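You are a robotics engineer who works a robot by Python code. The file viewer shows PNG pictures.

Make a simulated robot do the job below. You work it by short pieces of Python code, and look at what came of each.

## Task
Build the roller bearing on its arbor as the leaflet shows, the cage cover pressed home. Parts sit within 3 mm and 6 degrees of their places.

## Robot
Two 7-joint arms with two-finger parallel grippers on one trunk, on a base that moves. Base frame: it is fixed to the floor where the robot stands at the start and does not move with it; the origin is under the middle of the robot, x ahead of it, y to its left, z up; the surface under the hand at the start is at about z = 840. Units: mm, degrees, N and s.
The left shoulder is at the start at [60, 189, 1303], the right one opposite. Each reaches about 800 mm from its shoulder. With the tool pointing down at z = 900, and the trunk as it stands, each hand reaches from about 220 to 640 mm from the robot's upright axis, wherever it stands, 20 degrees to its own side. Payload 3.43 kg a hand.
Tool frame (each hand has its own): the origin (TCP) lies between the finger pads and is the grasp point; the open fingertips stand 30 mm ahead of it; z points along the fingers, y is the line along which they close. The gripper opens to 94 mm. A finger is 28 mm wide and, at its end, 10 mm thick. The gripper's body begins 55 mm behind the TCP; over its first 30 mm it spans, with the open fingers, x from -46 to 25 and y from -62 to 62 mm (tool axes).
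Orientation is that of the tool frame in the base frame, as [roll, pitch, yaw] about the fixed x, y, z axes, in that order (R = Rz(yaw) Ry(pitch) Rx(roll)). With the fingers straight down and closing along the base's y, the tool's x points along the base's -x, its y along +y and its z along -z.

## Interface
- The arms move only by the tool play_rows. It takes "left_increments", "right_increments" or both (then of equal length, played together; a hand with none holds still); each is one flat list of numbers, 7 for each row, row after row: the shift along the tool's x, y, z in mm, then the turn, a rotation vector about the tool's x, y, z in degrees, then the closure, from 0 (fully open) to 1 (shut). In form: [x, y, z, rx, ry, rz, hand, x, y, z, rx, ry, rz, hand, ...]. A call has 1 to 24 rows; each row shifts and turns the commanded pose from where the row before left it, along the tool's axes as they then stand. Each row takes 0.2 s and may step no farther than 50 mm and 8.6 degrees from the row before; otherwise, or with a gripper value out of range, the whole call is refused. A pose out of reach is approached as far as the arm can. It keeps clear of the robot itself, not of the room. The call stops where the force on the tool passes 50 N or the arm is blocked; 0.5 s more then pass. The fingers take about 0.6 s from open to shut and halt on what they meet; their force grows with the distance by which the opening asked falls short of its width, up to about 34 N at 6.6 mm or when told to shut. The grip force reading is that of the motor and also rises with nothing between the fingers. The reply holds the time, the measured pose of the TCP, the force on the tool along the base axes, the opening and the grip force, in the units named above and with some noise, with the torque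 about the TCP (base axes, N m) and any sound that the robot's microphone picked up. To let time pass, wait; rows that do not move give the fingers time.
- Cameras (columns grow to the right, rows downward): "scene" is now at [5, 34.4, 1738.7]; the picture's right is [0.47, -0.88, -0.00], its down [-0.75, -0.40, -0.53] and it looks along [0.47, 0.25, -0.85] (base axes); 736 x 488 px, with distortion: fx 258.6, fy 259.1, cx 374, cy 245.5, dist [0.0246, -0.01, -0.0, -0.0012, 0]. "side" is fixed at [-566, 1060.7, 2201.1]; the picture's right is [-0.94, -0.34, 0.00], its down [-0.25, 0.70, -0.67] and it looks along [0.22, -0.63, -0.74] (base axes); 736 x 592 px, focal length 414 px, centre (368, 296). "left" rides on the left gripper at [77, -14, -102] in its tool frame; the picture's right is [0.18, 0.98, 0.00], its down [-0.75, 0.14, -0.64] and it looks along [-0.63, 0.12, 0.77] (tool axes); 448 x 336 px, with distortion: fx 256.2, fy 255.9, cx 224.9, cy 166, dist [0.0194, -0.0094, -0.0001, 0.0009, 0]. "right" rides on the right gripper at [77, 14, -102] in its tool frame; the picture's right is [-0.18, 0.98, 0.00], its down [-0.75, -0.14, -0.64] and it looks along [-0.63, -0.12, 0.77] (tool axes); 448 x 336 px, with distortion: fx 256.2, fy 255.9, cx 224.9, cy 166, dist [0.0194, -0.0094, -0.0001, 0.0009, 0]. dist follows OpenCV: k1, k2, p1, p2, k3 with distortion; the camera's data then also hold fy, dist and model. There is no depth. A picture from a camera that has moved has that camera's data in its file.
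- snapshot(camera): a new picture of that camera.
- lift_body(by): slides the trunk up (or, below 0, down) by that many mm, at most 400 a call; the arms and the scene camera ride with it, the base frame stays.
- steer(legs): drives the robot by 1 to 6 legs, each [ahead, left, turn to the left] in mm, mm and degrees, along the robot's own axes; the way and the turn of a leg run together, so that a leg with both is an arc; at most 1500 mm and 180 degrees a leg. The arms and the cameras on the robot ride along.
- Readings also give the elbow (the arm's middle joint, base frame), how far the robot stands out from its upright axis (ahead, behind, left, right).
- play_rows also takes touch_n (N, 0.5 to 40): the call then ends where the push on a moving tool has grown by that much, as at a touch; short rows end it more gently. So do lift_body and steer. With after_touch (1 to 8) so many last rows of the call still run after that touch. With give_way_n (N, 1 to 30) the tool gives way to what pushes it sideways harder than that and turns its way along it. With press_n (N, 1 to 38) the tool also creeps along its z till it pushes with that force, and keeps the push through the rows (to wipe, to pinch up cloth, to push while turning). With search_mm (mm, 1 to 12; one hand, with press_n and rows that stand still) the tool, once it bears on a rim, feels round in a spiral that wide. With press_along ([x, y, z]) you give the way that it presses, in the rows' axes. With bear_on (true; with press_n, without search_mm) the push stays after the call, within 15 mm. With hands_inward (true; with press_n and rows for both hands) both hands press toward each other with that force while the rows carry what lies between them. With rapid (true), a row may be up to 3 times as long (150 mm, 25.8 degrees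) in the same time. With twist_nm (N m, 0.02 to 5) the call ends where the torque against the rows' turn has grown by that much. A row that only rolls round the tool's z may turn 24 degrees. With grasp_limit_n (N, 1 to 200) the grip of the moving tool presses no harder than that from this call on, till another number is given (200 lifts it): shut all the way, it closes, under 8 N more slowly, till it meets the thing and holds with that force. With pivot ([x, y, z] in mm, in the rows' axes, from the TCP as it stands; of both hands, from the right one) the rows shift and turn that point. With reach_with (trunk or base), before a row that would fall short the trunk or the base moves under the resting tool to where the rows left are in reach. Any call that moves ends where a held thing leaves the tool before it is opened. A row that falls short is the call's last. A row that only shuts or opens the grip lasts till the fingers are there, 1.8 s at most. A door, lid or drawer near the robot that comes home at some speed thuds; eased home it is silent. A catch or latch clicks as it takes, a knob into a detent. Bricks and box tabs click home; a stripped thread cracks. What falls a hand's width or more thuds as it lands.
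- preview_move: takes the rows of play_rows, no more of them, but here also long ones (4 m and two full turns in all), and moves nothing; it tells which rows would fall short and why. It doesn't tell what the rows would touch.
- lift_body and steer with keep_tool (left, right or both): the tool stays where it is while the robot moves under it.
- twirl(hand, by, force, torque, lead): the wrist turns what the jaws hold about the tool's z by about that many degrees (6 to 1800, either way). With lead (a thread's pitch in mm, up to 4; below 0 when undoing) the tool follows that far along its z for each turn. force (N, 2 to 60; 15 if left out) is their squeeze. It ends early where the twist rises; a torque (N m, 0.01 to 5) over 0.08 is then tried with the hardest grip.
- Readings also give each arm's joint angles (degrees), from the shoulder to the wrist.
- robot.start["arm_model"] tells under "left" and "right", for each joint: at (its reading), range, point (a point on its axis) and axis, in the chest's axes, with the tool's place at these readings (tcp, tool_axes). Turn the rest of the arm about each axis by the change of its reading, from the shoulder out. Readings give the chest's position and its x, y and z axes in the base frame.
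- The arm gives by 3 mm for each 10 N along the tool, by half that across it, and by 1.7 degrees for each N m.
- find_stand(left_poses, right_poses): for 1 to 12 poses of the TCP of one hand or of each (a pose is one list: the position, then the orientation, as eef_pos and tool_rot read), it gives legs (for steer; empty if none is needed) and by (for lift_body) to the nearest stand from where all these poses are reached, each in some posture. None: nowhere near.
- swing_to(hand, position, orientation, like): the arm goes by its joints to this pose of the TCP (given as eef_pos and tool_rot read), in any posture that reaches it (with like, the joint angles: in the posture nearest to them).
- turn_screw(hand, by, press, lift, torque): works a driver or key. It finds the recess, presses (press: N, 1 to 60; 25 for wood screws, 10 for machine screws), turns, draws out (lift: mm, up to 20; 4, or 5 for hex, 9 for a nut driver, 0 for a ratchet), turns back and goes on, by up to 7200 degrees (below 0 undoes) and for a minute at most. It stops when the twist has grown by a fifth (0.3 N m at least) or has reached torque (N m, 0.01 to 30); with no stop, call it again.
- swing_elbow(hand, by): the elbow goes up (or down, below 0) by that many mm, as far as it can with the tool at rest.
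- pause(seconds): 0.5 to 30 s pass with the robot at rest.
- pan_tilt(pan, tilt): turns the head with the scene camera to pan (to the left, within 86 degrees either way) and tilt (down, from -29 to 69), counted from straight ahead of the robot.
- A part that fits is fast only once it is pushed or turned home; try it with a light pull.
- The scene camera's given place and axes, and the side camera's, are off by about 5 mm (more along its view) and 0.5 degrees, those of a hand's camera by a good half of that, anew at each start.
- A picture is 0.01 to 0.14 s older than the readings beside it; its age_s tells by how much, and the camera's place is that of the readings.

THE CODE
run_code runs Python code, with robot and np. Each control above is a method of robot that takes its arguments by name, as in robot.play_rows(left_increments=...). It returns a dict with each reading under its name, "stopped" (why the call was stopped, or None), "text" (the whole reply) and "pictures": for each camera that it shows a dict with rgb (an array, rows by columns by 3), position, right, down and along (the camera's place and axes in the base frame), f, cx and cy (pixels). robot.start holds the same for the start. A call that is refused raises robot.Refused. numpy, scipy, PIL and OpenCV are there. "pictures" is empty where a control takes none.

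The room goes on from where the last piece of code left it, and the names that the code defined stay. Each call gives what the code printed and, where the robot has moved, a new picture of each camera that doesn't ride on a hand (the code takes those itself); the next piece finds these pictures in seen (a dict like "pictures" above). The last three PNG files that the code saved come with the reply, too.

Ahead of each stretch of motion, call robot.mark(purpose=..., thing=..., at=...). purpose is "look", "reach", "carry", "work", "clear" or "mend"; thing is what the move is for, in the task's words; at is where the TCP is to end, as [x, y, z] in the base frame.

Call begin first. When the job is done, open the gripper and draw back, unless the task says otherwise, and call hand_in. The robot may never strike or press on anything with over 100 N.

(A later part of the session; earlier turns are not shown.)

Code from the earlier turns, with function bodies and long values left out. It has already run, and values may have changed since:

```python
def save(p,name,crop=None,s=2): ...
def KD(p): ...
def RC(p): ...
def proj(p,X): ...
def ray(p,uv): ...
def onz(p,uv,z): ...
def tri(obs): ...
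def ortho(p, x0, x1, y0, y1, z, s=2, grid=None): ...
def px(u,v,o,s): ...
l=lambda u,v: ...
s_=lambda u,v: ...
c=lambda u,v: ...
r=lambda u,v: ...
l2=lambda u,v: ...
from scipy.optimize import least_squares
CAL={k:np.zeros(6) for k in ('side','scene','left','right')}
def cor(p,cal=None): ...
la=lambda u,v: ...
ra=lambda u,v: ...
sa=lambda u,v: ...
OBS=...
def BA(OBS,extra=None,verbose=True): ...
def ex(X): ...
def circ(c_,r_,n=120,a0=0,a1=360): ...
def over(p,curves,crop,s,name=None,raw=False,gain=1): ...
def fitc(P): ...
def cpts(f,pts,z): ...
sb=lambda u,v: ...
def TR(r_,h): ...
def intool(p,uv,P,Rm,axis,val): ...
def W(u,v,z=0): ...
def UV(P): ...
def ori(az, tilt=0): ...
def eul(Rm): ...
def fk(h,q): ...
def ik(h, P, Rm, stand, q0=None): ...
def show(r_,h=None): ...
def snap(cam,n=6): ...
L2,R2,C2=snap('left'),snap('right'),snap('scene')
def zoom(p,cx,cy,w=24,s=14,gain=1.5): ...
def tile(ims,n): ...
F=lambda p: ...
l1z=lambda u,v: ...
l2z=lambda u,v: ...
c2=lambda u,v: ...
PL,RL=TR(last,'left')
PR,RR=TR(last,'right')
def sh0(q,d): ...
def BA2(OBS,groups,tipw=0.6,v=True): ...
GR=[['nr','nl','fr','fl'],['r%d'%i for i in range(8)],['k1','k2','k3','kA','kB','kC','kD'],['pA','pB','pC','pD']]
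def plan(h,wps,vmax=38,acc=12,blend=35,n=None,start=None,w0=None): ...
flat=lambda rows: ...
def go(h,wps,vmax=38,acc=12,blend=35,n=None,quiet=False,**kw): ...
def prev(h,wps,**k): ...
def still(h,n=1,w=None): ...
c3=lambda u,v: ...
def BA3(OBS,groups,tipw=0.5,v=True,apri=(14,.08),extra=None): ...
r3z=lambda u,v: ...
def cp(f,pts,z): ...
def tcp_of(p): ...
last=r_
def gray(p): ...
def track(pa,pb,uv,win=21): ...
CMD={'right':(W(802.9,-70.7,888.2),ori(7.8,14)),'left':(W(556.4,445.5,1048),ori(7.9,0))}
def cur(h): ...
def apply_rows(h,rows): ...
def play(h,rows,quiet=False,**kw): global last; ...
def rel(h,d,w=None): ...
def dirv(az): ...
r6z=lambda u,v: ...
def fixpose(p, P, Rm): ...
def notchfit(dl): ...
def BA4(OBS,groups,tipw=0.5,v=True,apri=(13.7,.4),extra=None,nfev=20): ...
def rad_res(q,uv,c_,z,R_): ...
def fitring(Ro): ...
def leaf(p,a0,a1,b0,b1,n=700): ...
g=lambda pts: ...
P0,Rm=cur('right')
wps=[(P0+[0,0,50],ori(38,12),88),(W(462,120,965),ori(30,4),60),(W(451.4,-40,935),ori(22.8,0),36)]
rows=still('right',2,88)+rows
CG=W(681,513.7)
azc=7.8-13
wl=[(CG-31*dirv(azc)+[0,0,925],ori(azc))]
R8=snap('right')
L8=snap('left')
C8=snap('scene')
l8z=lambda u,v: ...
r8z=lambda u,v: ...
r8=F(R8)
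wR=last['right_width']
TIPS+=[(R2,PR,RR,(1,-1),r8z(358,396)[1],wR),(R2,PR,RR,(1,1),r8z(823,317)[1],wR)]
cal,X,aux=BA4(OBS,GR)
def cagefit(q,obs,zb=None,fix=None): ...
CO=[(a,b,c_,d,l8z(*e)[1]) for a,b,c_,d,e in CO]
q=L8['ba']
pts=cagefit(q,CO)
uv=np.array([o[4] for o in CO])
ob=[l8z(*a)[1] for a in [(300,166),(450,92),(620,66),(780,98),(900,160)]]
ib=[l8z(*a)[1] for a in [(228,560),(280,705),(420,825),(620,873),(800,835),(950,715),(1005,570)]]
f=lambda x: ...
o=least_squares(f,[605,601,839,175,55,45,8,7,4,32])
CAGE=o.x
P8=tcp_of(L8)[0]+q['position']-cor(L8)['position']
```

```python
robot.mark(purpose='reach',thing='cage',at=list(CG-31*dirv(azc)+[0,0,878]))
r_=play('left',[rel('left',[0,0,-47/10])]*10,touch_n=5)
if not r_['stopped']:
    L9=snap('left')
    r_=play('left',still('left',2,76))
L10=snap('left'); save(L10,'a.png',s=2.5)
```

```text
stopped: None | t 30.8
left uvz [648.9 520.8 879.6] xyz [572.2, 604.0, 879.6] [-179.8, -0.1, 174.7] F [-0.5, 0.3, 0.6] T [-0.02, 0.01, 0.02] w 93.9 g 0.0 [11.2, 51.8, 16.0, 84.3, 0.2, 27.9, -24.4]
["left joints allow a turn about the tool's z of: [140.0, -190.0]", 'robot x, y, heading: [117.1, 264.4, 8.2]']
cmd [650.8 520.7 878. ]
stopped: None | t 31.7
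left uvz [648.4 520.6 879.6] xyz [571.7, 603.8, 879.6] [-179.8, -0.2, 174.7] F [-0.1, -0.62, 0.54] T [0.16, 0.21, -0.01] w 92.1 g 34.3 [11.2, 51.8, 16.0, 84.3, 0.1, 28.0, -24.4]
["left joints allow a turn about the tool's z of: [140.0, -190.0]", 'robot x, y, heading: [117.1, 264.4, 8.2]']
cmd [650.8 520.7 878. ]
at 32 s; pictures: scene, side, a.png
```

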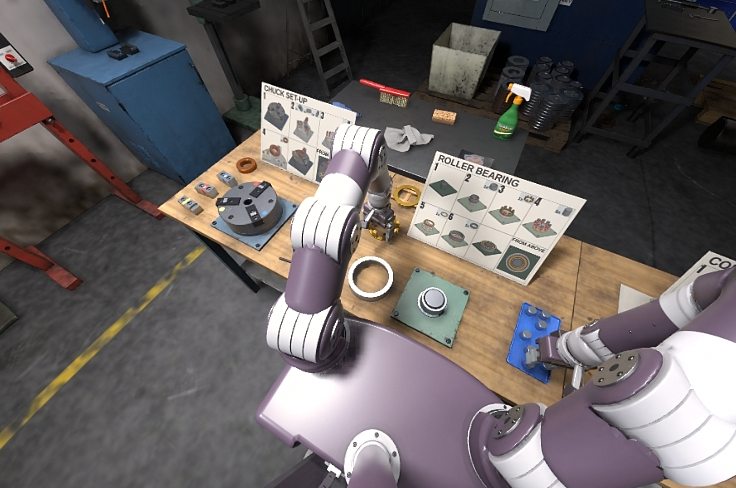

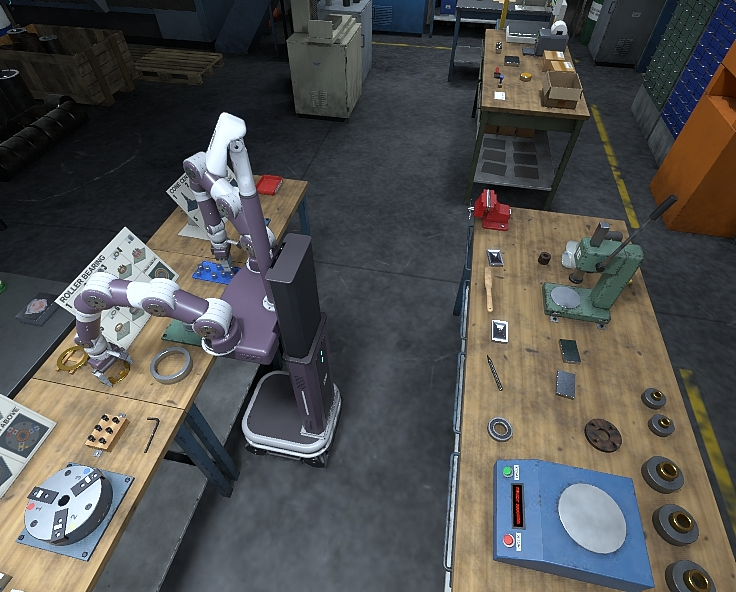

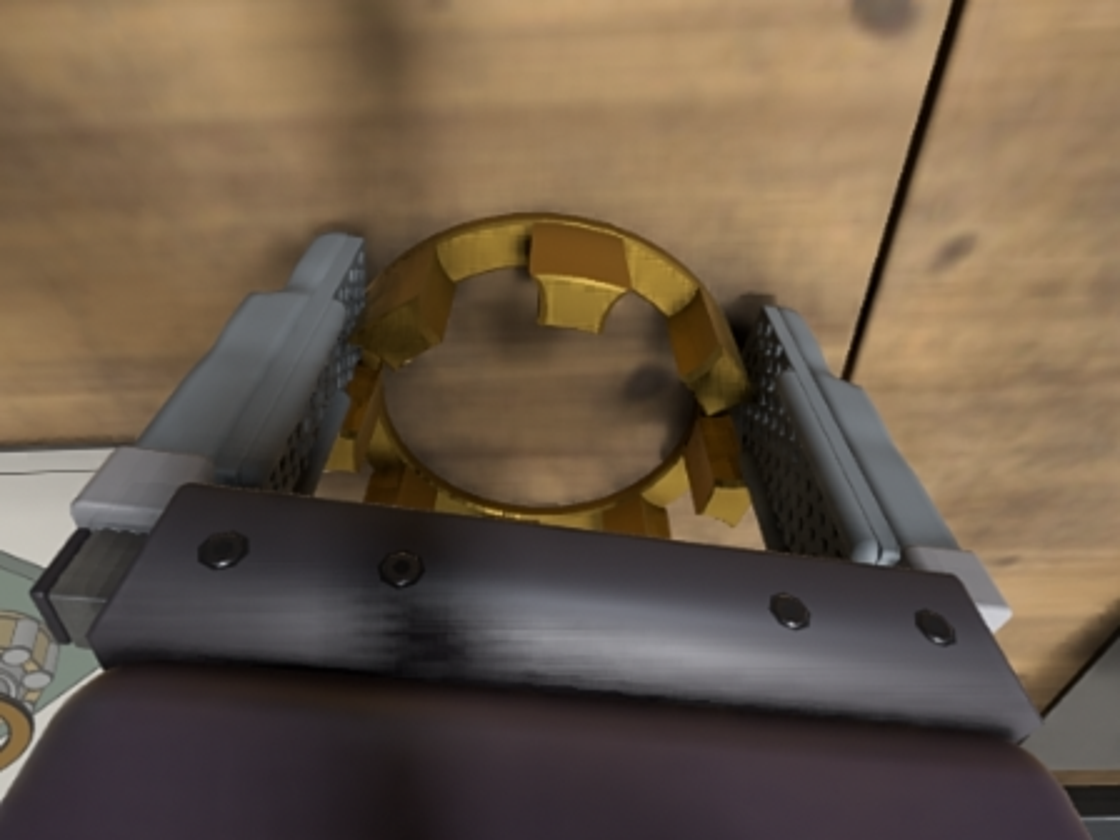

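```python
ARB=W(487.1,249.9); azp=7.8-22.5
robot.mark(purpose='carry',thing='cage',at=list(ARB-31*dirv(azp)+[0,0,893]))
r_=play('left',[rel('left',[0,0,3]),rel('left',[0,0,6]),rel('left',[0,0,5])])
L11=snap('left')
save(np.vstack([over(p,[],(110,70,340,225),4.5,gain=1.4) for p in (L10,L11)]),'a.png',s=1)
ptsL=[px(*a,(0,0),2.5) for a in [(535,275),(627,290),(600,333),(402,367),(708,414),(690,480),(640,507),(440,490),(735,522)]]
print((track(L10,L11,ptsL,9)-ptsL).round(2))
```

```text
stopped: None | t 32.7
left uvz [649.7 522.4 894.1] xyz [572.8, 605.7, 894.1] [-179.9, -0.5, 174.7] F [0.2, -0.6, -5.0] T [0.0, 0.16, 0.05] w 92.1 g 34.2 [11.2, 50.0, 15.6, 85.2, -0.1, 29.5, -24.1]
["left joints allow a turn about the tool's z of: [140.0, -190.0]", 'robot x, y, heading: [117.1, 264.4, 8.2]']
cmd [650.8 520.7 892. ]
[[-1.44 -1.16]
 [-0.05  0.13]
 [ 0.13 -1.17]
 [ 0.17  0.05]
 [-0.03  0.03]
 [-0.01 -0.13]
 [-0.27 -0.08]
 [-0.47 -0.61]
 [ 0.05  0.54]]
at 33 s; pictures: scene, side, a.png
```

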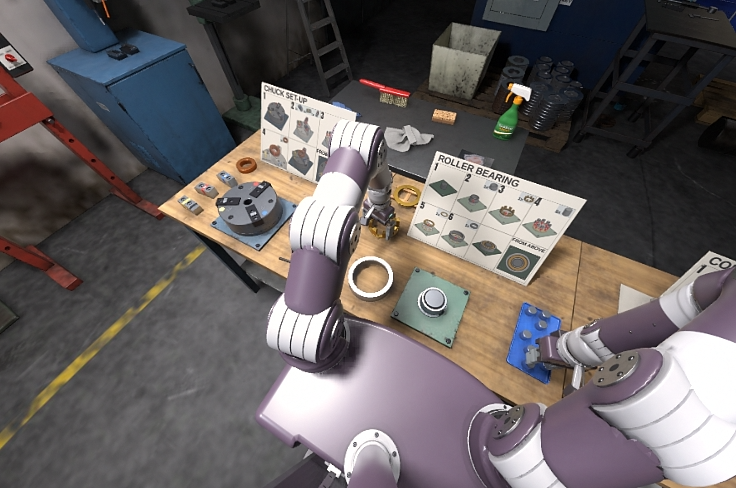

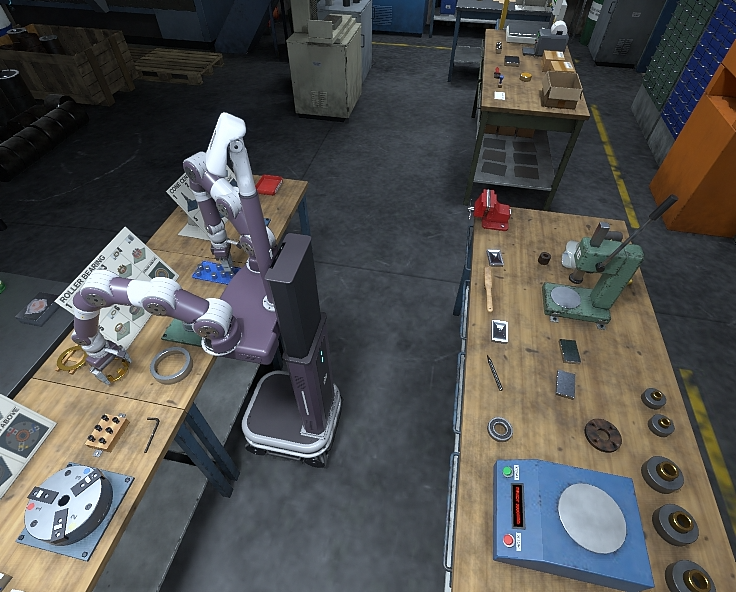

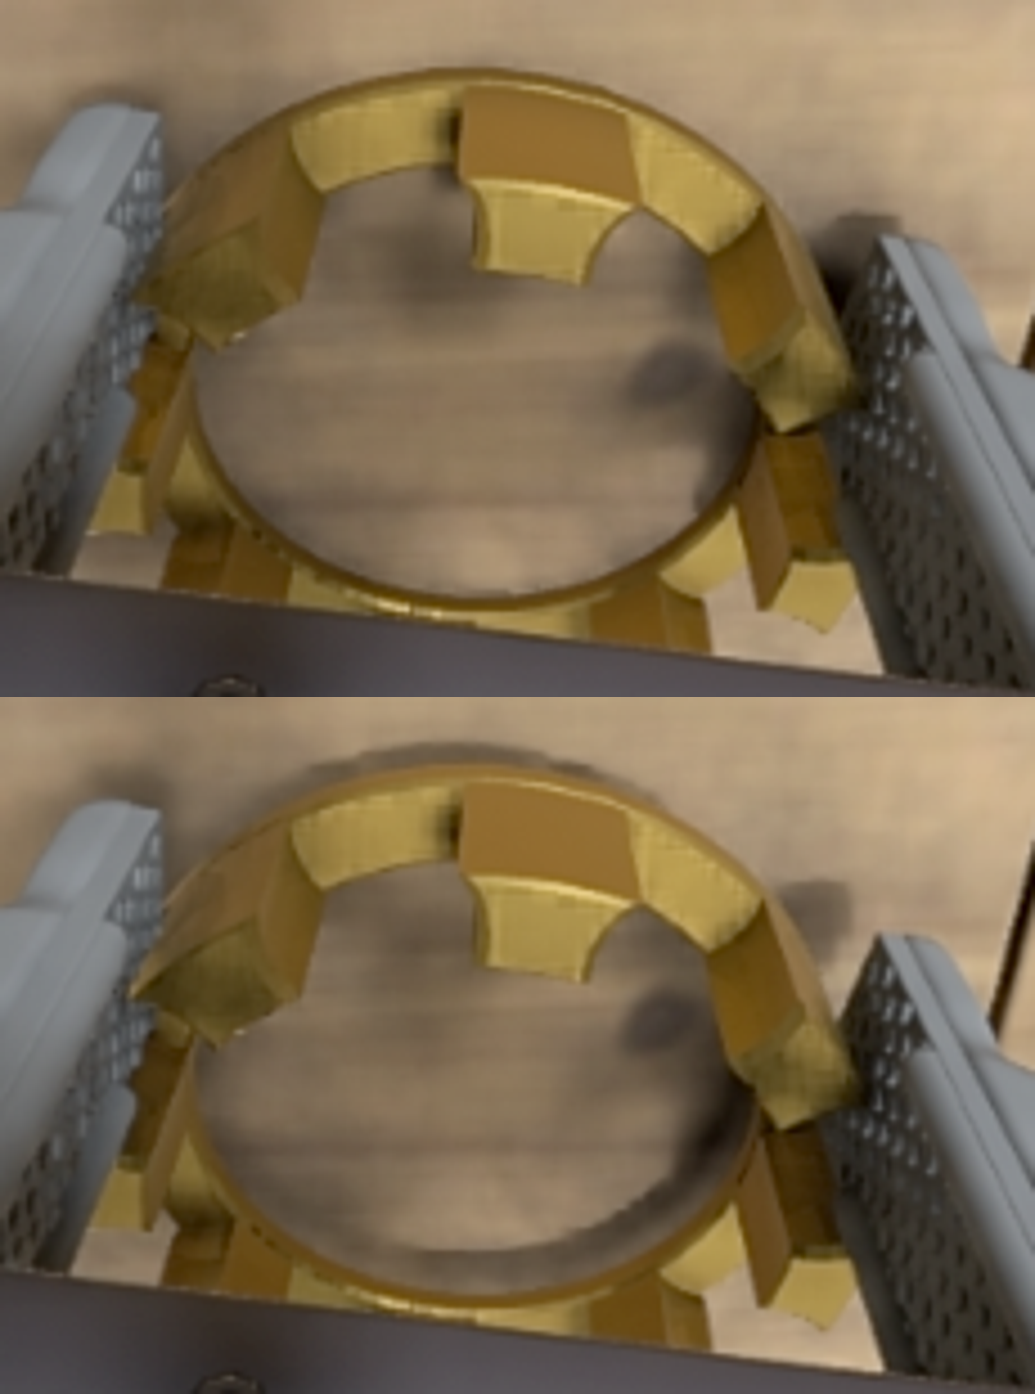

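```python
wps=[(W(640,520,935),ori(azc)),(W(540,450,955),ori(-8)),(ARB-31*dirv(azp)+[0,0,944],ori(azp))]
prev('left',wps,blend=60,vmax=34,acc=9)
r_=go('left',wps,blend=60,vmax=34,acc=9)
L12=snap('left'); L12['cmd']=cur('left'); save(L12,'a.png',s=2.5); save(over(L12,[],(110,60,340,225),5.5,gain=1.4),'b.png',s=1)
```

```text
14 rows every row is in reach
stopped: None | t 35.9
left uvz [457.9 262.  946.4] xyz [418.1, 321.7, 946.4] [-179.9, 0.0, 165.3] F [-0.2, -0.4, -5.2] T [0.01, 0.17, 0.05] w 92.1 g 33.6 [-35.3, 22.0, 27.0, 118.0, 0.6, 12.7, 12.2]
["left joints allow a turn about the tool's z of: [180.0, -160.0]", 'robot x, y, heading: [117.1, 264.4, 8.2]']
cmd [458.5 261.8 944. ]
at 36 s; pictures: scene, side, a.png, b.png
```

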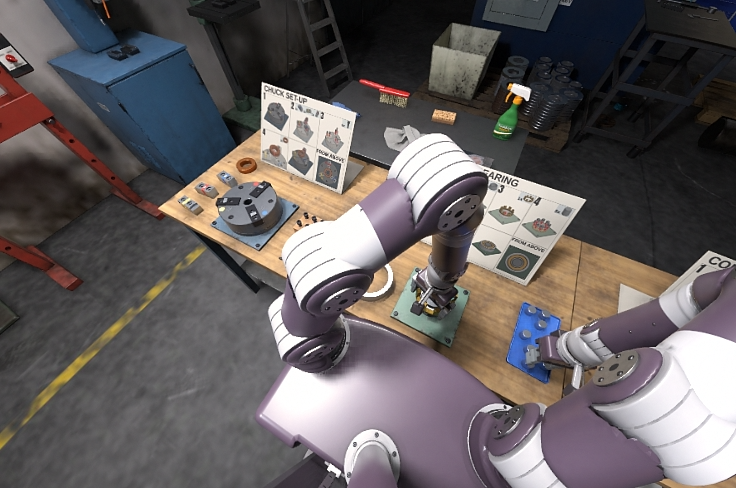

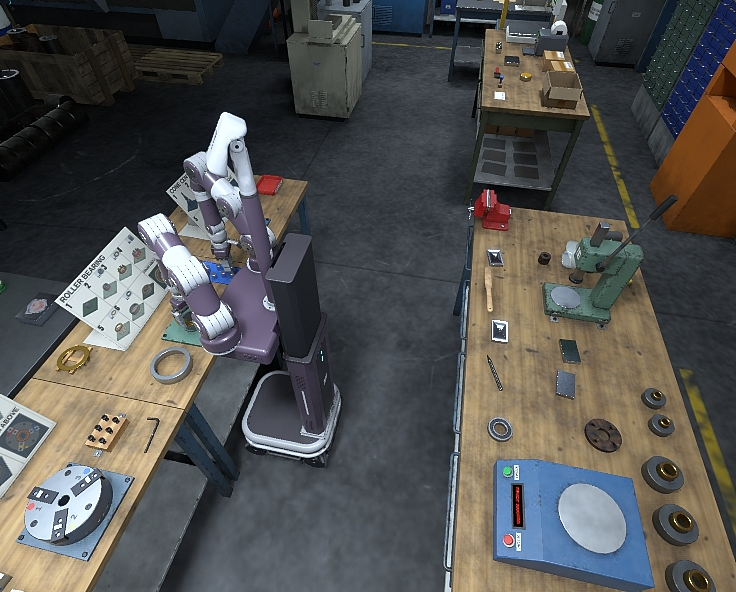

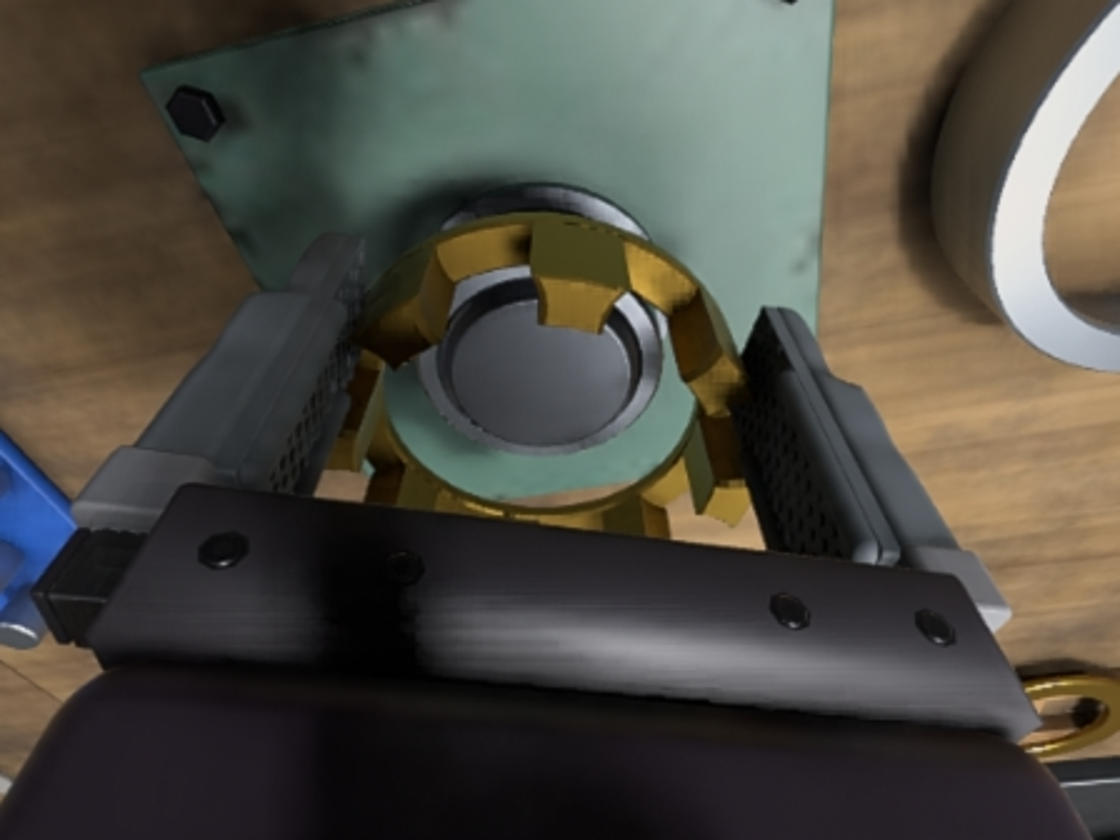

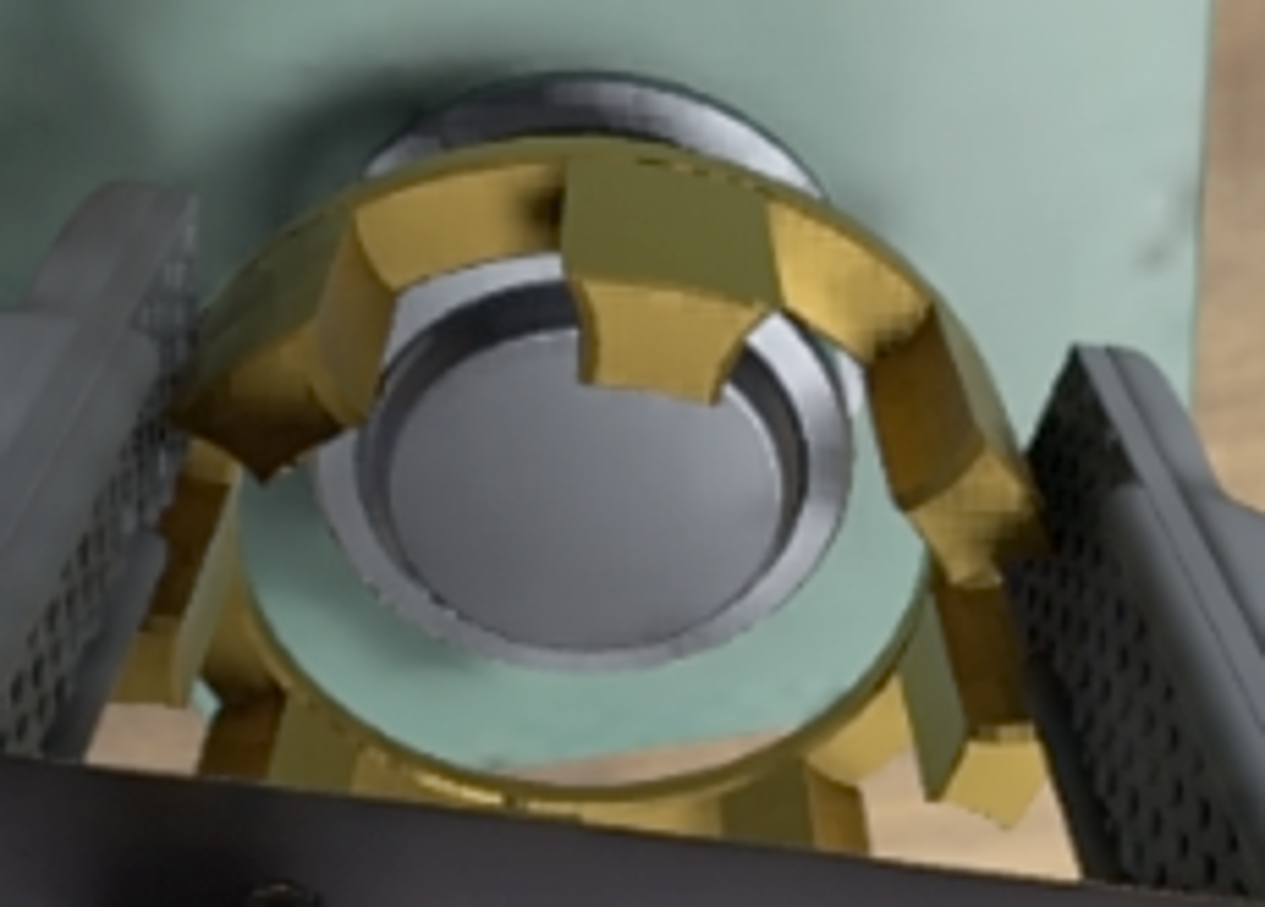

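```python
l12z=lambda u,v:(L12,px(u,v,(110,60),5.5)); g=lambda pts:[l12z(*a)[1] for a in pts]
q=cor(L12)
CO12=[(0,1,1,1,(567,279)),(0,1,-1,1,(775,310)),(0,0,1,1,(581,382)),(0,0,-1,1,(716,405)),(1,0,1,1,(264,484)),(1,0,-1,1,(362,424)),(1,1,1,1,(165,415)),(-1,0,1,1,(897,503)),(-1,0,-1,1,(953,586)),(-1,1,-1,1,(1058,552)),
 (2,0,1,1,(188,708)),(-2,1,-1,1,(1007,829)),(-2,0,-1,1,(928,799)),(0,1,1,0,(567,161)),(0,1,-1,0,(768,201)),(1,1,-1,0,(353,210)),(1,0,-1,0,(393,294)),(-1,1,1,0,(932,303)),(-1,0,1,0,(872,363)),(-3,0,1,0,(805,757)),(-3,1,1,0,(862,785))]
CO12=[(a,b,c_,d,l12z(*e)[1]) for a,b,c_,d,e in CO12]; pts=cagefit(q,CO12); uv=np.array([o[4] for o in CO12])
ob=g([(300,222),(420,160),(580,134),(740,166),(870,235)]); ib=g([(241,530),(290,660),(420,752),(590,786),(770,755),(890,650),(922,560)])
def f(y):
    x=np.r_[y[:4],CAGE[4:]]; return np.r_[(proj(q,pts(x))-uv).ravel(),rad_res(q,ob,x,x[2]+.3,x[4]),rad_res(q,ib,x,x[2]+.3,x[5])]
o=least_squares(f,[448,314,904,165]); print('cage',UV(o.x[:3]),o.x[3].round(2),np.std(o.fun).round(2)); cg=o.x
to=g([(314,480),(345,570),(450,645),(590,670),(720,640),(820,545),(849,440),(825,365),(405,292),(480,262),(555,252)])
ti=g([(357,465),(385,375),(460,306),(550,282),(770,365),(806,450),(780,540)])
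at=g([(388,480),(420,400),(500,343),(570,329),(750,400),(781,470),(755,555),(680,630),(590,651),(480,625),(410,555)])
fl=g([(368,172),(450,105),(580,76),(720,110),(810,185),(862,385)])
for n,p_,zs in (('to',to,(891,893)),('ti',ti,(891,893)),('at',at,(895,897)),('fl',fl,(858,860,862))):
    print(n,[(z,UV(fitc(onz(q,p_,z))[0]).tolist(),float(fitc(onz(q,p_,z))[1])) for z in zs])
print('bolt',UV(onz(q,F(L12)(196,114)[1],856)),UV(X['nr']),'tcp',UV(tcp_of(L12)[0]))
```

```text
cage [489.1 249.4 905.8] 165.63 0.87
to [(891, [489.2, 248.0], 36.58), (893, [487.7, 248.4], 36.13)]
ti [(891, [488.4, 248.6], 30.74), (893, [486.9, 249.0], 30.35)]
at [(895, [489.6, 248.8], 26.99), (897, [488.1, 249.2], 26.64)]
fl [(858, [488.3, 248.7], 43.59), (860, [487.1, 249.0], 43.14), (862, [485.9, 249.4], 42.69)]
bolt [406.8 167.  856. ] [405.6 167.9 856.6] tcp [459.9 261.5 945. ]
at 36 s; pictures: none, as the robot has not moved
```

```python
P0,Rm=cur('left'); Pa=P0+W(-.9,-.8,0)
robot.mark(purpose='carry',thing='cage',at=[Pa[0],Pa[1],892])
rows=[rel('left',W(-.9,-.8,-5))]+[rel('left',[0,0,-5])]*7+[rel('left',[0,0,-3])]*6
r_=play('left',rows,touch_n=7); zs=r_['left_eef_pos'][2]
L13=snap('left'); save(L13,'a.png',s=2.5); print(UV(tcp_of(L13)[0]))
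```

```text
stopped: stopped in row 14 (left hand): the force on the tool changed by as much as was asked; the commanded pose now lies on the row's line, as far along as the tool got | t 39.2
left uvz [455.5 261.  893.8] xyz [415.9, 320.4, 893.8] [-179.9, 0.1, 165.4] F [1.9, 3.0, -3.6] T [0.12, 0.06, 0.08] w 92.1 g 33.8 [-35.8, 30.2, 31.1, 113.3, 0.5, 5.1, 12.8]
["left joints allow a turn about the tool's z of: [180.0, -160.0]", 'robot x, y, heading: [117.1, 264.4, 8.2]', "stopped in row 14 (left hand): the force on the tool changed by as much as was asked; the commanded pose now lies on the row's line, as far along as the tool got"]
cmd [455.5 261.  893.8]
[457.7 260.7 892.4]
at 39 s; pictures: scene, side, a.png
```

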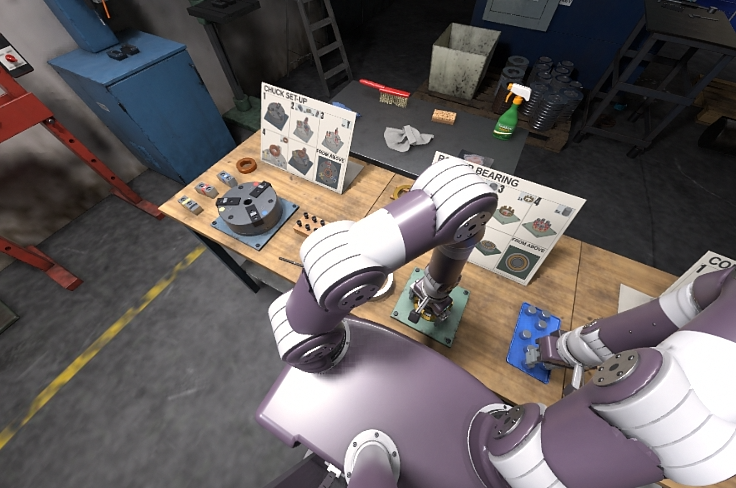

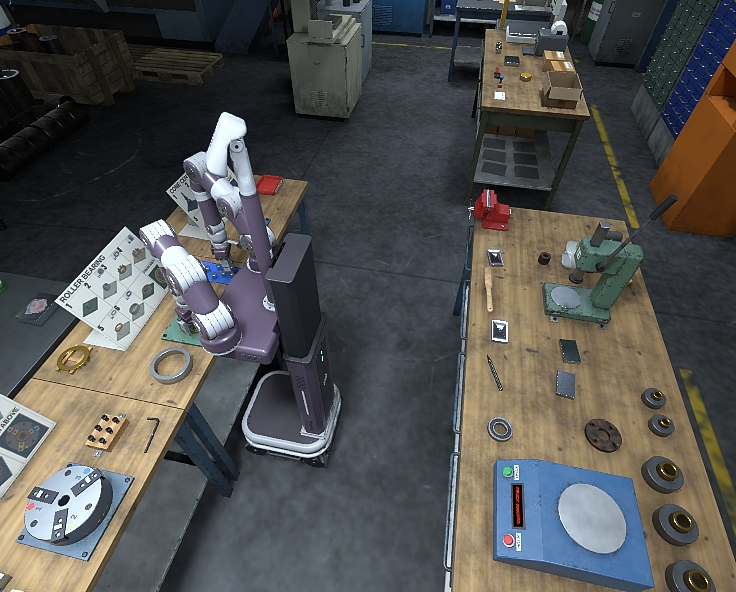

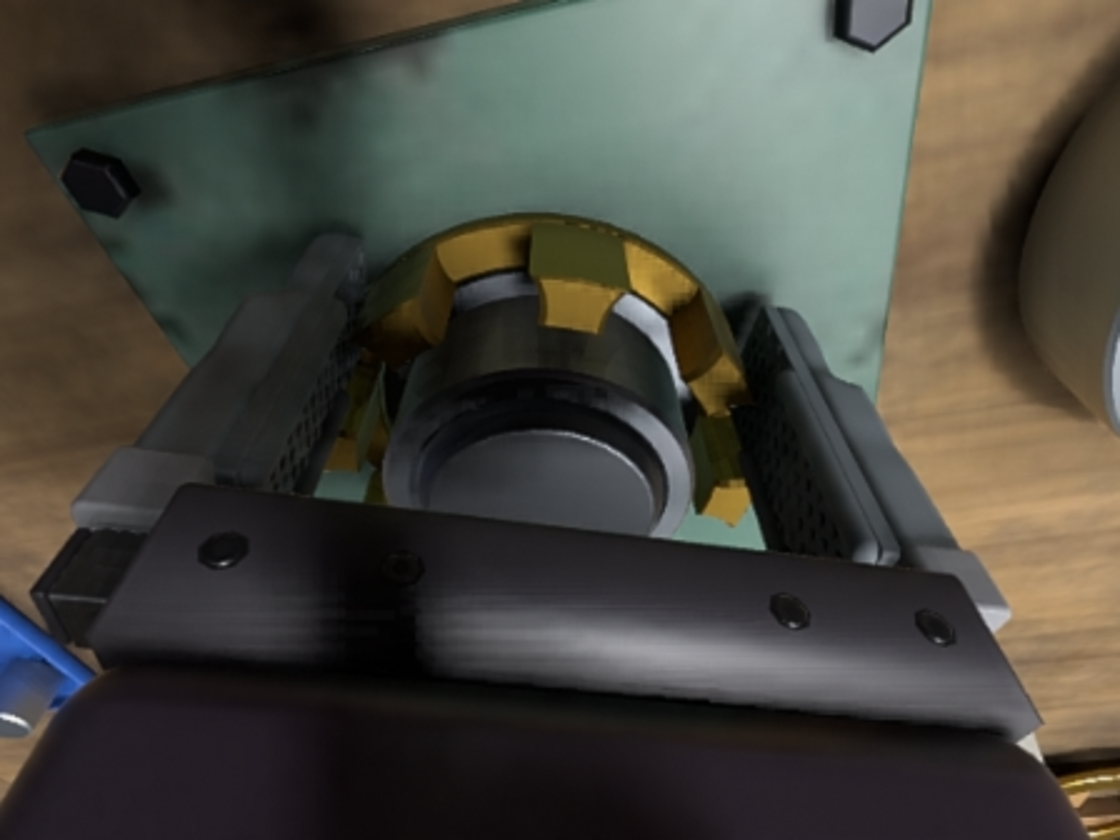

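```python
CMD['left']=(W(457.3,260.9,892.0),ori(azp))
robot.mark(purpose='clear',thing='cage',at=list(W(640,545,960)))
rows=still('left',2,94)+[rel('left',[0,0,d],94) for d in (4,7,10,14,14,9)]
r_=play('left',rows)
L14=snap('left'); L14['cmd']=cur('left')
save(L14,'a.png',s=2.5); save(over(L14,[],(130,50,310,215),7,gain=1.4),'b.png',s=1)
```

```text
stopped: None | t 41.7
left uvz [456.2 261.7 951.2] xyz [416.5, 321.2, 951.2] [-179.9, 0.1, 165.4] F [-0.5, 0.7, 0.3] T [0.01, 0.02, -0.04] w 94.3 g 0.0 [-35.6, 21.1, 27.1, 118.1, 0.3, 13.6, 12.9]
["left joints allow a turn about the tool's z of: [180.0, -160.0]", 'robot x, y, heading: [117.1, 264.4, 8.2]']
cmd [457.3 260.9 950. ]
at 42 s; pictures: scene, side, a.png, b.png
```

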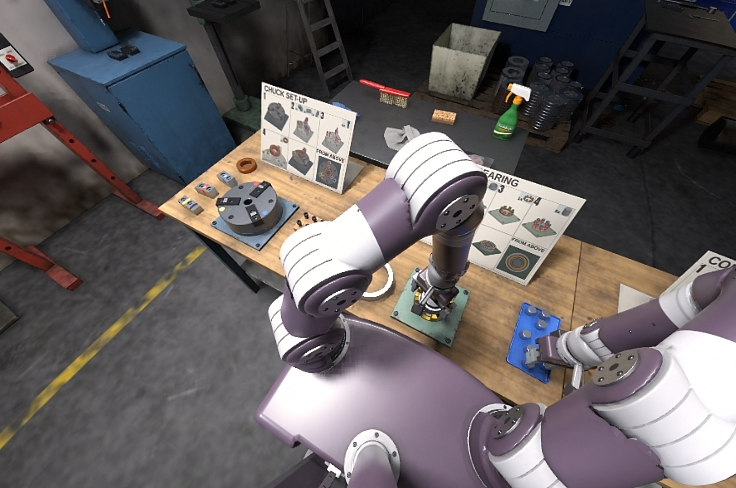

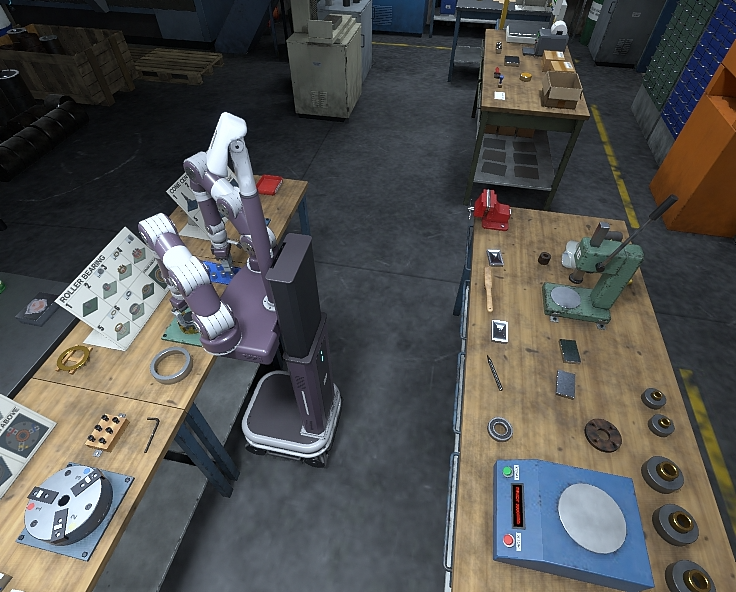

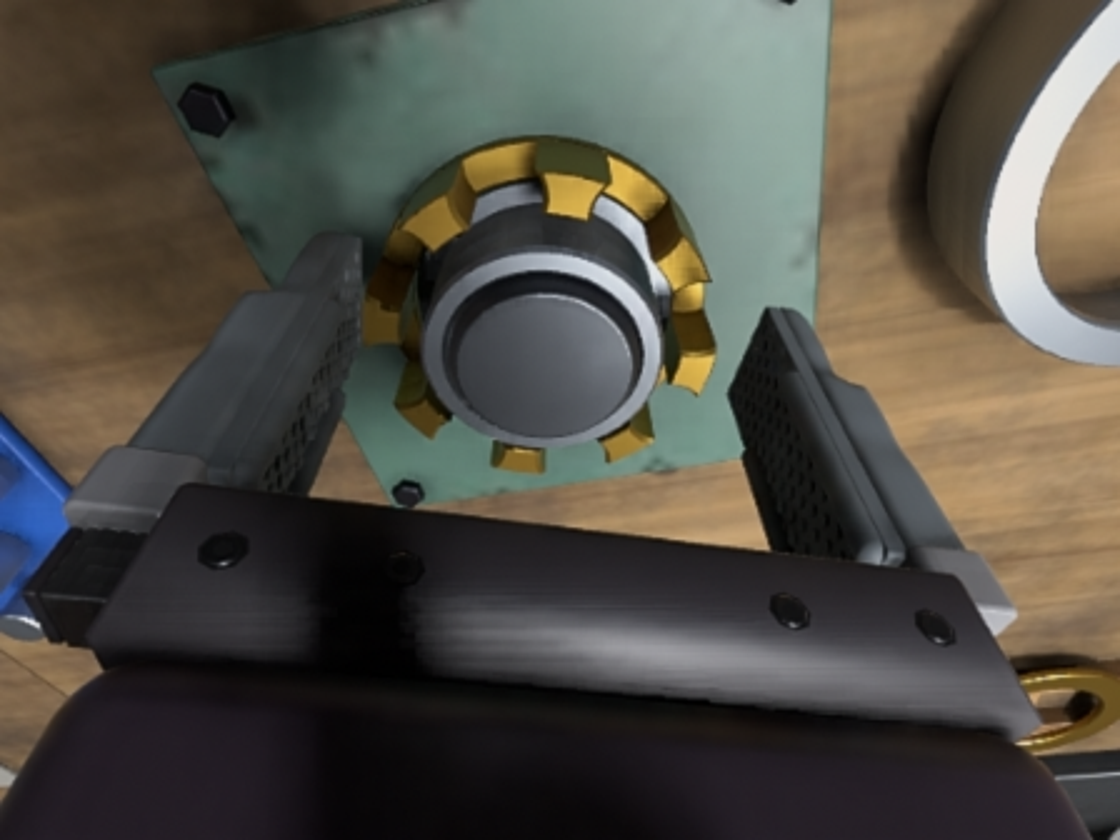

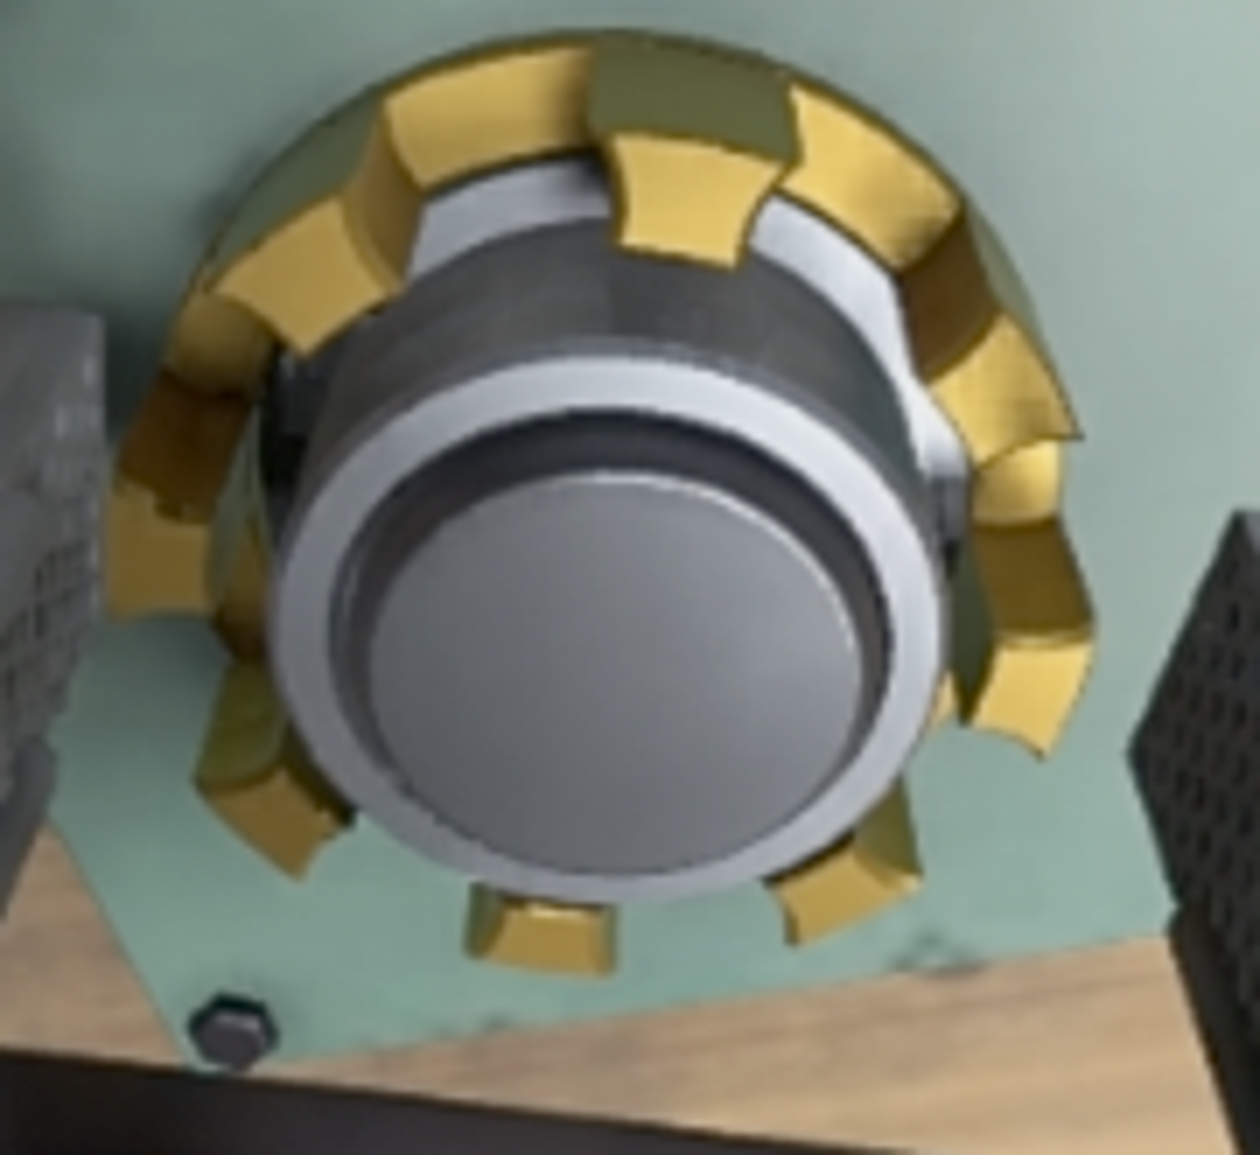

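```python
l14z=lambda u,v:(L14,px(u,v,(130,50),7)); g=lambda pts:[l14z(*a)[1] for a in pts]; l14=F(L14); l13=F(L13)
OBS['nr']+=[l14(205,113),l13(97,186)]; OBS['fr'].append(l14z(233,1036)); OBS['nl'].append(l13(872,14))
cal,X,aux=BA4(OBS,GR,v=False); CAL.update(cal); print({k:v.round(2).tolist() for k,v in CAL.items()}); print({n:UV(X[n]).tolist() for n in X})
q=L14['ba']
CO14=[(0,1,1,1,(606,134)),(0,1,-1,1,(787,165)),(0,0,1,1,(615,246)),(0,0,-1,1,(737,269)),(1,0,1,1,(302,358)),(1,0,-1,1,(396,288)),(1,1,1,1,(211,292)),(1,1,-1,1,(337,195)),(-1,0,1,1,(925,386)),(-1,0,-1,1,(975,472)),(-1,1,-1,1,(1083,438)),(-1,1,1,1,(1004,312)),
 (2,0,1,1,(212,611)),(2,1,1,1,(106,614)),(-2,1,-1,1,(1045,758)),(-2,0,-1,1,(965,724)),(-2,1,1,1,(1095,632)),(3,1,1,1,(300,880)),(3,1,-1,1,(195,782)),(4,1,1,1,(613,975)),(4,1,-1,1,(467,956)),(-3,1,1,1,(920,880)),(-3,1,-1,1,(793,945)),
 (0,1,1,0,(593,47)),(0,1,-1,0,(792,86)),(1,1,-1,0,(383,102)),(1,0,-1,0,(423,190)),(-1,1,1,0,(962,203)),(-1,0,1,0,(897,272)),(-2,1,1,0,(1058,513))]
CO14=[(a,b,c_,d,l14z(*e)[1]) for a,b,c_,d,e in CO14]; pts=cagefit(q,CO14); uv=np.array([o[4] for o in CO14])
ob=g([(300,134),(450,52),(610,28),(760,58),(880,122)])
def f(y):
    x=np.r_[y[:4],CAGE[4:]]; return np.r_[(proj(q,pts(x))-uv).ravel(),rad_res(q,ob,x,x[2]+.3,x[4])]
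o=least_squares(f,[448,314,853,165]); print('cage',UV(o.x[:3]),o.x[3].round(2),np.std(o.fun).round(2)); cg=o.x
to=g([(278,620),(310,495),(420,400),(600,354),(760,385),(880,480),(940,630),(900,770),(780,870),(610,902),(440,865),(320,750)])
ti=g([(329,620),(375,500),(480,432),(610,408),(740,435),(850,530),(892,640),(860,745)])
at=g([(369,670),(400,570),(500,495),(620,476),(740,505),(830,585),(861,680),(825,780),(730,850),(610,875),(490,845),(400,765)])
root=g([(420,272),(500,232),(600,215),(770,265),(860,350),(905,440)]); fl=g([(430,203),(500,172),(580,157),(780,195),(890,275)])
for n,p_,zs in (('to',to,(890,892,894)),('ti',ti,(890,892,894)),('at',at,(895,897,899)),('root',root,(858,860,862)),('fl',fl,(858,860))):
    print(n,[(z,UV(fitc(onz(q,p_,z))[0]).tolist(),float(fitc(onz(q,p_,z))[1])) for z in zs])
print('plate centre',UV(np.mean([X[n] for n in('nr','nl','fr','fl')],0)))
q=R8['ba']; g=lambda pts:[r8z(*a)[1] for a in pts]
print('roller top',fitc(onz(q,g([(497,310),(530,232),(605,201),(690,232),(722,310),(690,385),(607,418),(528,385)]),X['r0'][2])),X['r0'])
bot=g([(515,165),(545,125),(603,105),(665,122),(702,170)])
for R_ in (12,12.5): 
    o=least_squares(lambda x:rad_res(q,bot,X['r0'],x[0],R_),[842]); print(R_,o.x,o.fun.round(1))
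```

```text
{'side': [0.58, 1.23, 4.3, -0.4, 0.27, -0.07], 'scene': [0.84, 1.91, 0.04, 0.08, 0.39, -0.23], 'left': [0.8, -1.16, -4.47, -0.01, 0.3, 0.08], 'right': [-1.28, 0.35, -1.76, -0.11, 0.2, -0.12]}
{'nr': [405.6, 167.7, 857.0], 'nl': [406.0, 331.4, 857.0], 'fr': [568.9, 167.8, 857.0], 'fl': [569.4, 331.2, 857.0], 'arb': [486.7, 249.9, 896.2], 'r0': [451.4, -39.8, 868.2], 'r1': [489.9, -37.5, 868.3], 'r2': [470.1, -81.6, 868.2], 'r3': [528.9, -75.5, 868.2], 'r4': [525.3, -18.7, 868.2], 'r5': [574.5, -52.9, 868.2], 'r6': [603.3, -19.0, 868.2], 'r7': [611.3, -57.0, 868.2], 'k1': [513.2, -198.8, 839.0], 'k2': [585.8, -146.7, 839.0], 'k3': [675.8, -188.1, 839.1], 'lf': [694.2, 1.7, 840.7], 'kA': [586.2, 584.3, 839.1], 'kB': [676.2, 543.1, 839.0], 'kC': [804.2, 444.8, 839.0], 'kD': [593.2, 283.6, 839.0], 'lfl': [689.3, 422.7, 845.3], 'wash': [547.1, 667.3, 846.4], 'pA': [638.8, 487.8, 869.6], 'pB': [632.6, 525.6, 869.7], 'pC': [731.7, 502.7, 869.6], 'pD': [725.7, 541.7, 869.7], 'ltr': [840.1, 2.9, 1103.0], 'ltl': [836.9, 425.9, 1104.5], 'kE': [761.2, -54.7, 839.0]}
cage [486.2 248.7 853.4] 165.69 0.68
to [(890, [487.4, 249.1], 36.89), (892, [486.1, 249.4], 36.44), (894, [484.7, 249.8], 35.99)]
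ti [(890, [487.5, 248.8], 31.29), (892, [486.1, 249.2], 30.91), (894, [484.8, 249.6], 30.54)]
at [(895, [488.1, 249.6], 26.86), (897, [486.6, 249.9], 26.52), (899, [485.3, 250.3], 26.18)]
root [(858, [487.0, 247.9], 37.74), (860, [485.9, 248.3], 37.36), (862, [484.7, 248.5], 36.97)]
fl [(858, [485.9, 249.8], 43.14), (860, [484.7, 250.1], 42.7)]
plate centre [487.5 249.5 857. ]
roller top (array([453.1,  22. ]), np.float64(11.7), np.float64(0.14)) [452.65645048  21.8407763  868.2367417 ]
12 [844.34601205] [-0.3  0.1  0.2  0.  -0.5]
12.5 [846.21506823] [-0.5  0.2  0.3  0.1 -0.8]
at 42 s; pictures: none, as the robot has not moved
```

```python
robot.mark(purpose='clear',thing='cage',at=list(W(735,520,950)))
wps=[(W(560,470,975),ori(0,5),70),(W(735,520,950),ori(7.8,12),40)]
prev('left',wps,blend=80)
r_=go('left',wps,blend=80)
L15=snap('left'); L15['cmd']=cur('left'); save(L15,'a.png',s=2.5); save(over(L15,[],(140,100,300,220),8,gain=1.4),'b.png',s=1)
RP={i:X['r%d'%i][:2].copy() for i in range(8)}
def clear(i,az,off,rest,w=34):
    d=dirv(az)[:2]; n=np.array([-d[1],d[0]]); T_=RP[i]-off*d; m=99
    for j in rest:
        if j==i: continue
        a,b=abs((RP[j]-T_)@d),abs((RP[j]-T_)@n); m=min(m,np.hypot(max(a-14,0),max(b-(w/2+10),0,12-b))-12)
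    return m
for i in range(8): print(i,[int(clear(i,7.8+a,0,range(8))) for a in range(-60,121,15)])
```

```text
14 rows every row is in reach
stopped: None | t 44.9
left uvz [733.3 521.3 952.5] xyz [655.8, 616.0, 952.5] [-179.8, 12.0, -172.3] F [0.8, 0.1, 0.2] T [0.0, 0.03, 0.01] w 40.1 g 0.1 [10.3, 48.6, 13.4, 76.0, 4.7, 30.2, -14.3]
["left joints allow a turn about the tool's z of: [150.0, -180.0]", 'robot x, y, heading: [117.1, 264.4, 8.2]']
cmd [735. 520. 950.]
0 [-3, 0, 6, 5, 3, 6, 6, 2, -3, -2, 0, -1, -3]
1 [-3, 0, -1, 3, 6, 7, 8, 2, -3, -2, -2, -1, -3]
2 [6, 6, 9, 5, 3, 6, 6, 3, 4, 9, 15, 11, 6]
3 [11, 9, 8, 13, 15, 12, 13, 15, 13, 10, 8, 10, 11]
4 [1, 0, -1, 3, 9, 13, 14, 12, 8, 1, -2, 0, 1]
5 [-3, 3, 4, 2, 4, 8, 3, -2, -4, -2, -2, -4, -3]
6 [2, 5, 0, -3, 0, 0, -2, -2, 2, 8, 7, 2, 2]
7 [-3, 3, 0, -3, 0, 0, -2, -2, -4, -2, -2, -4, -3]
at 45 s; pictures: scene, side, a.png, b.png
```

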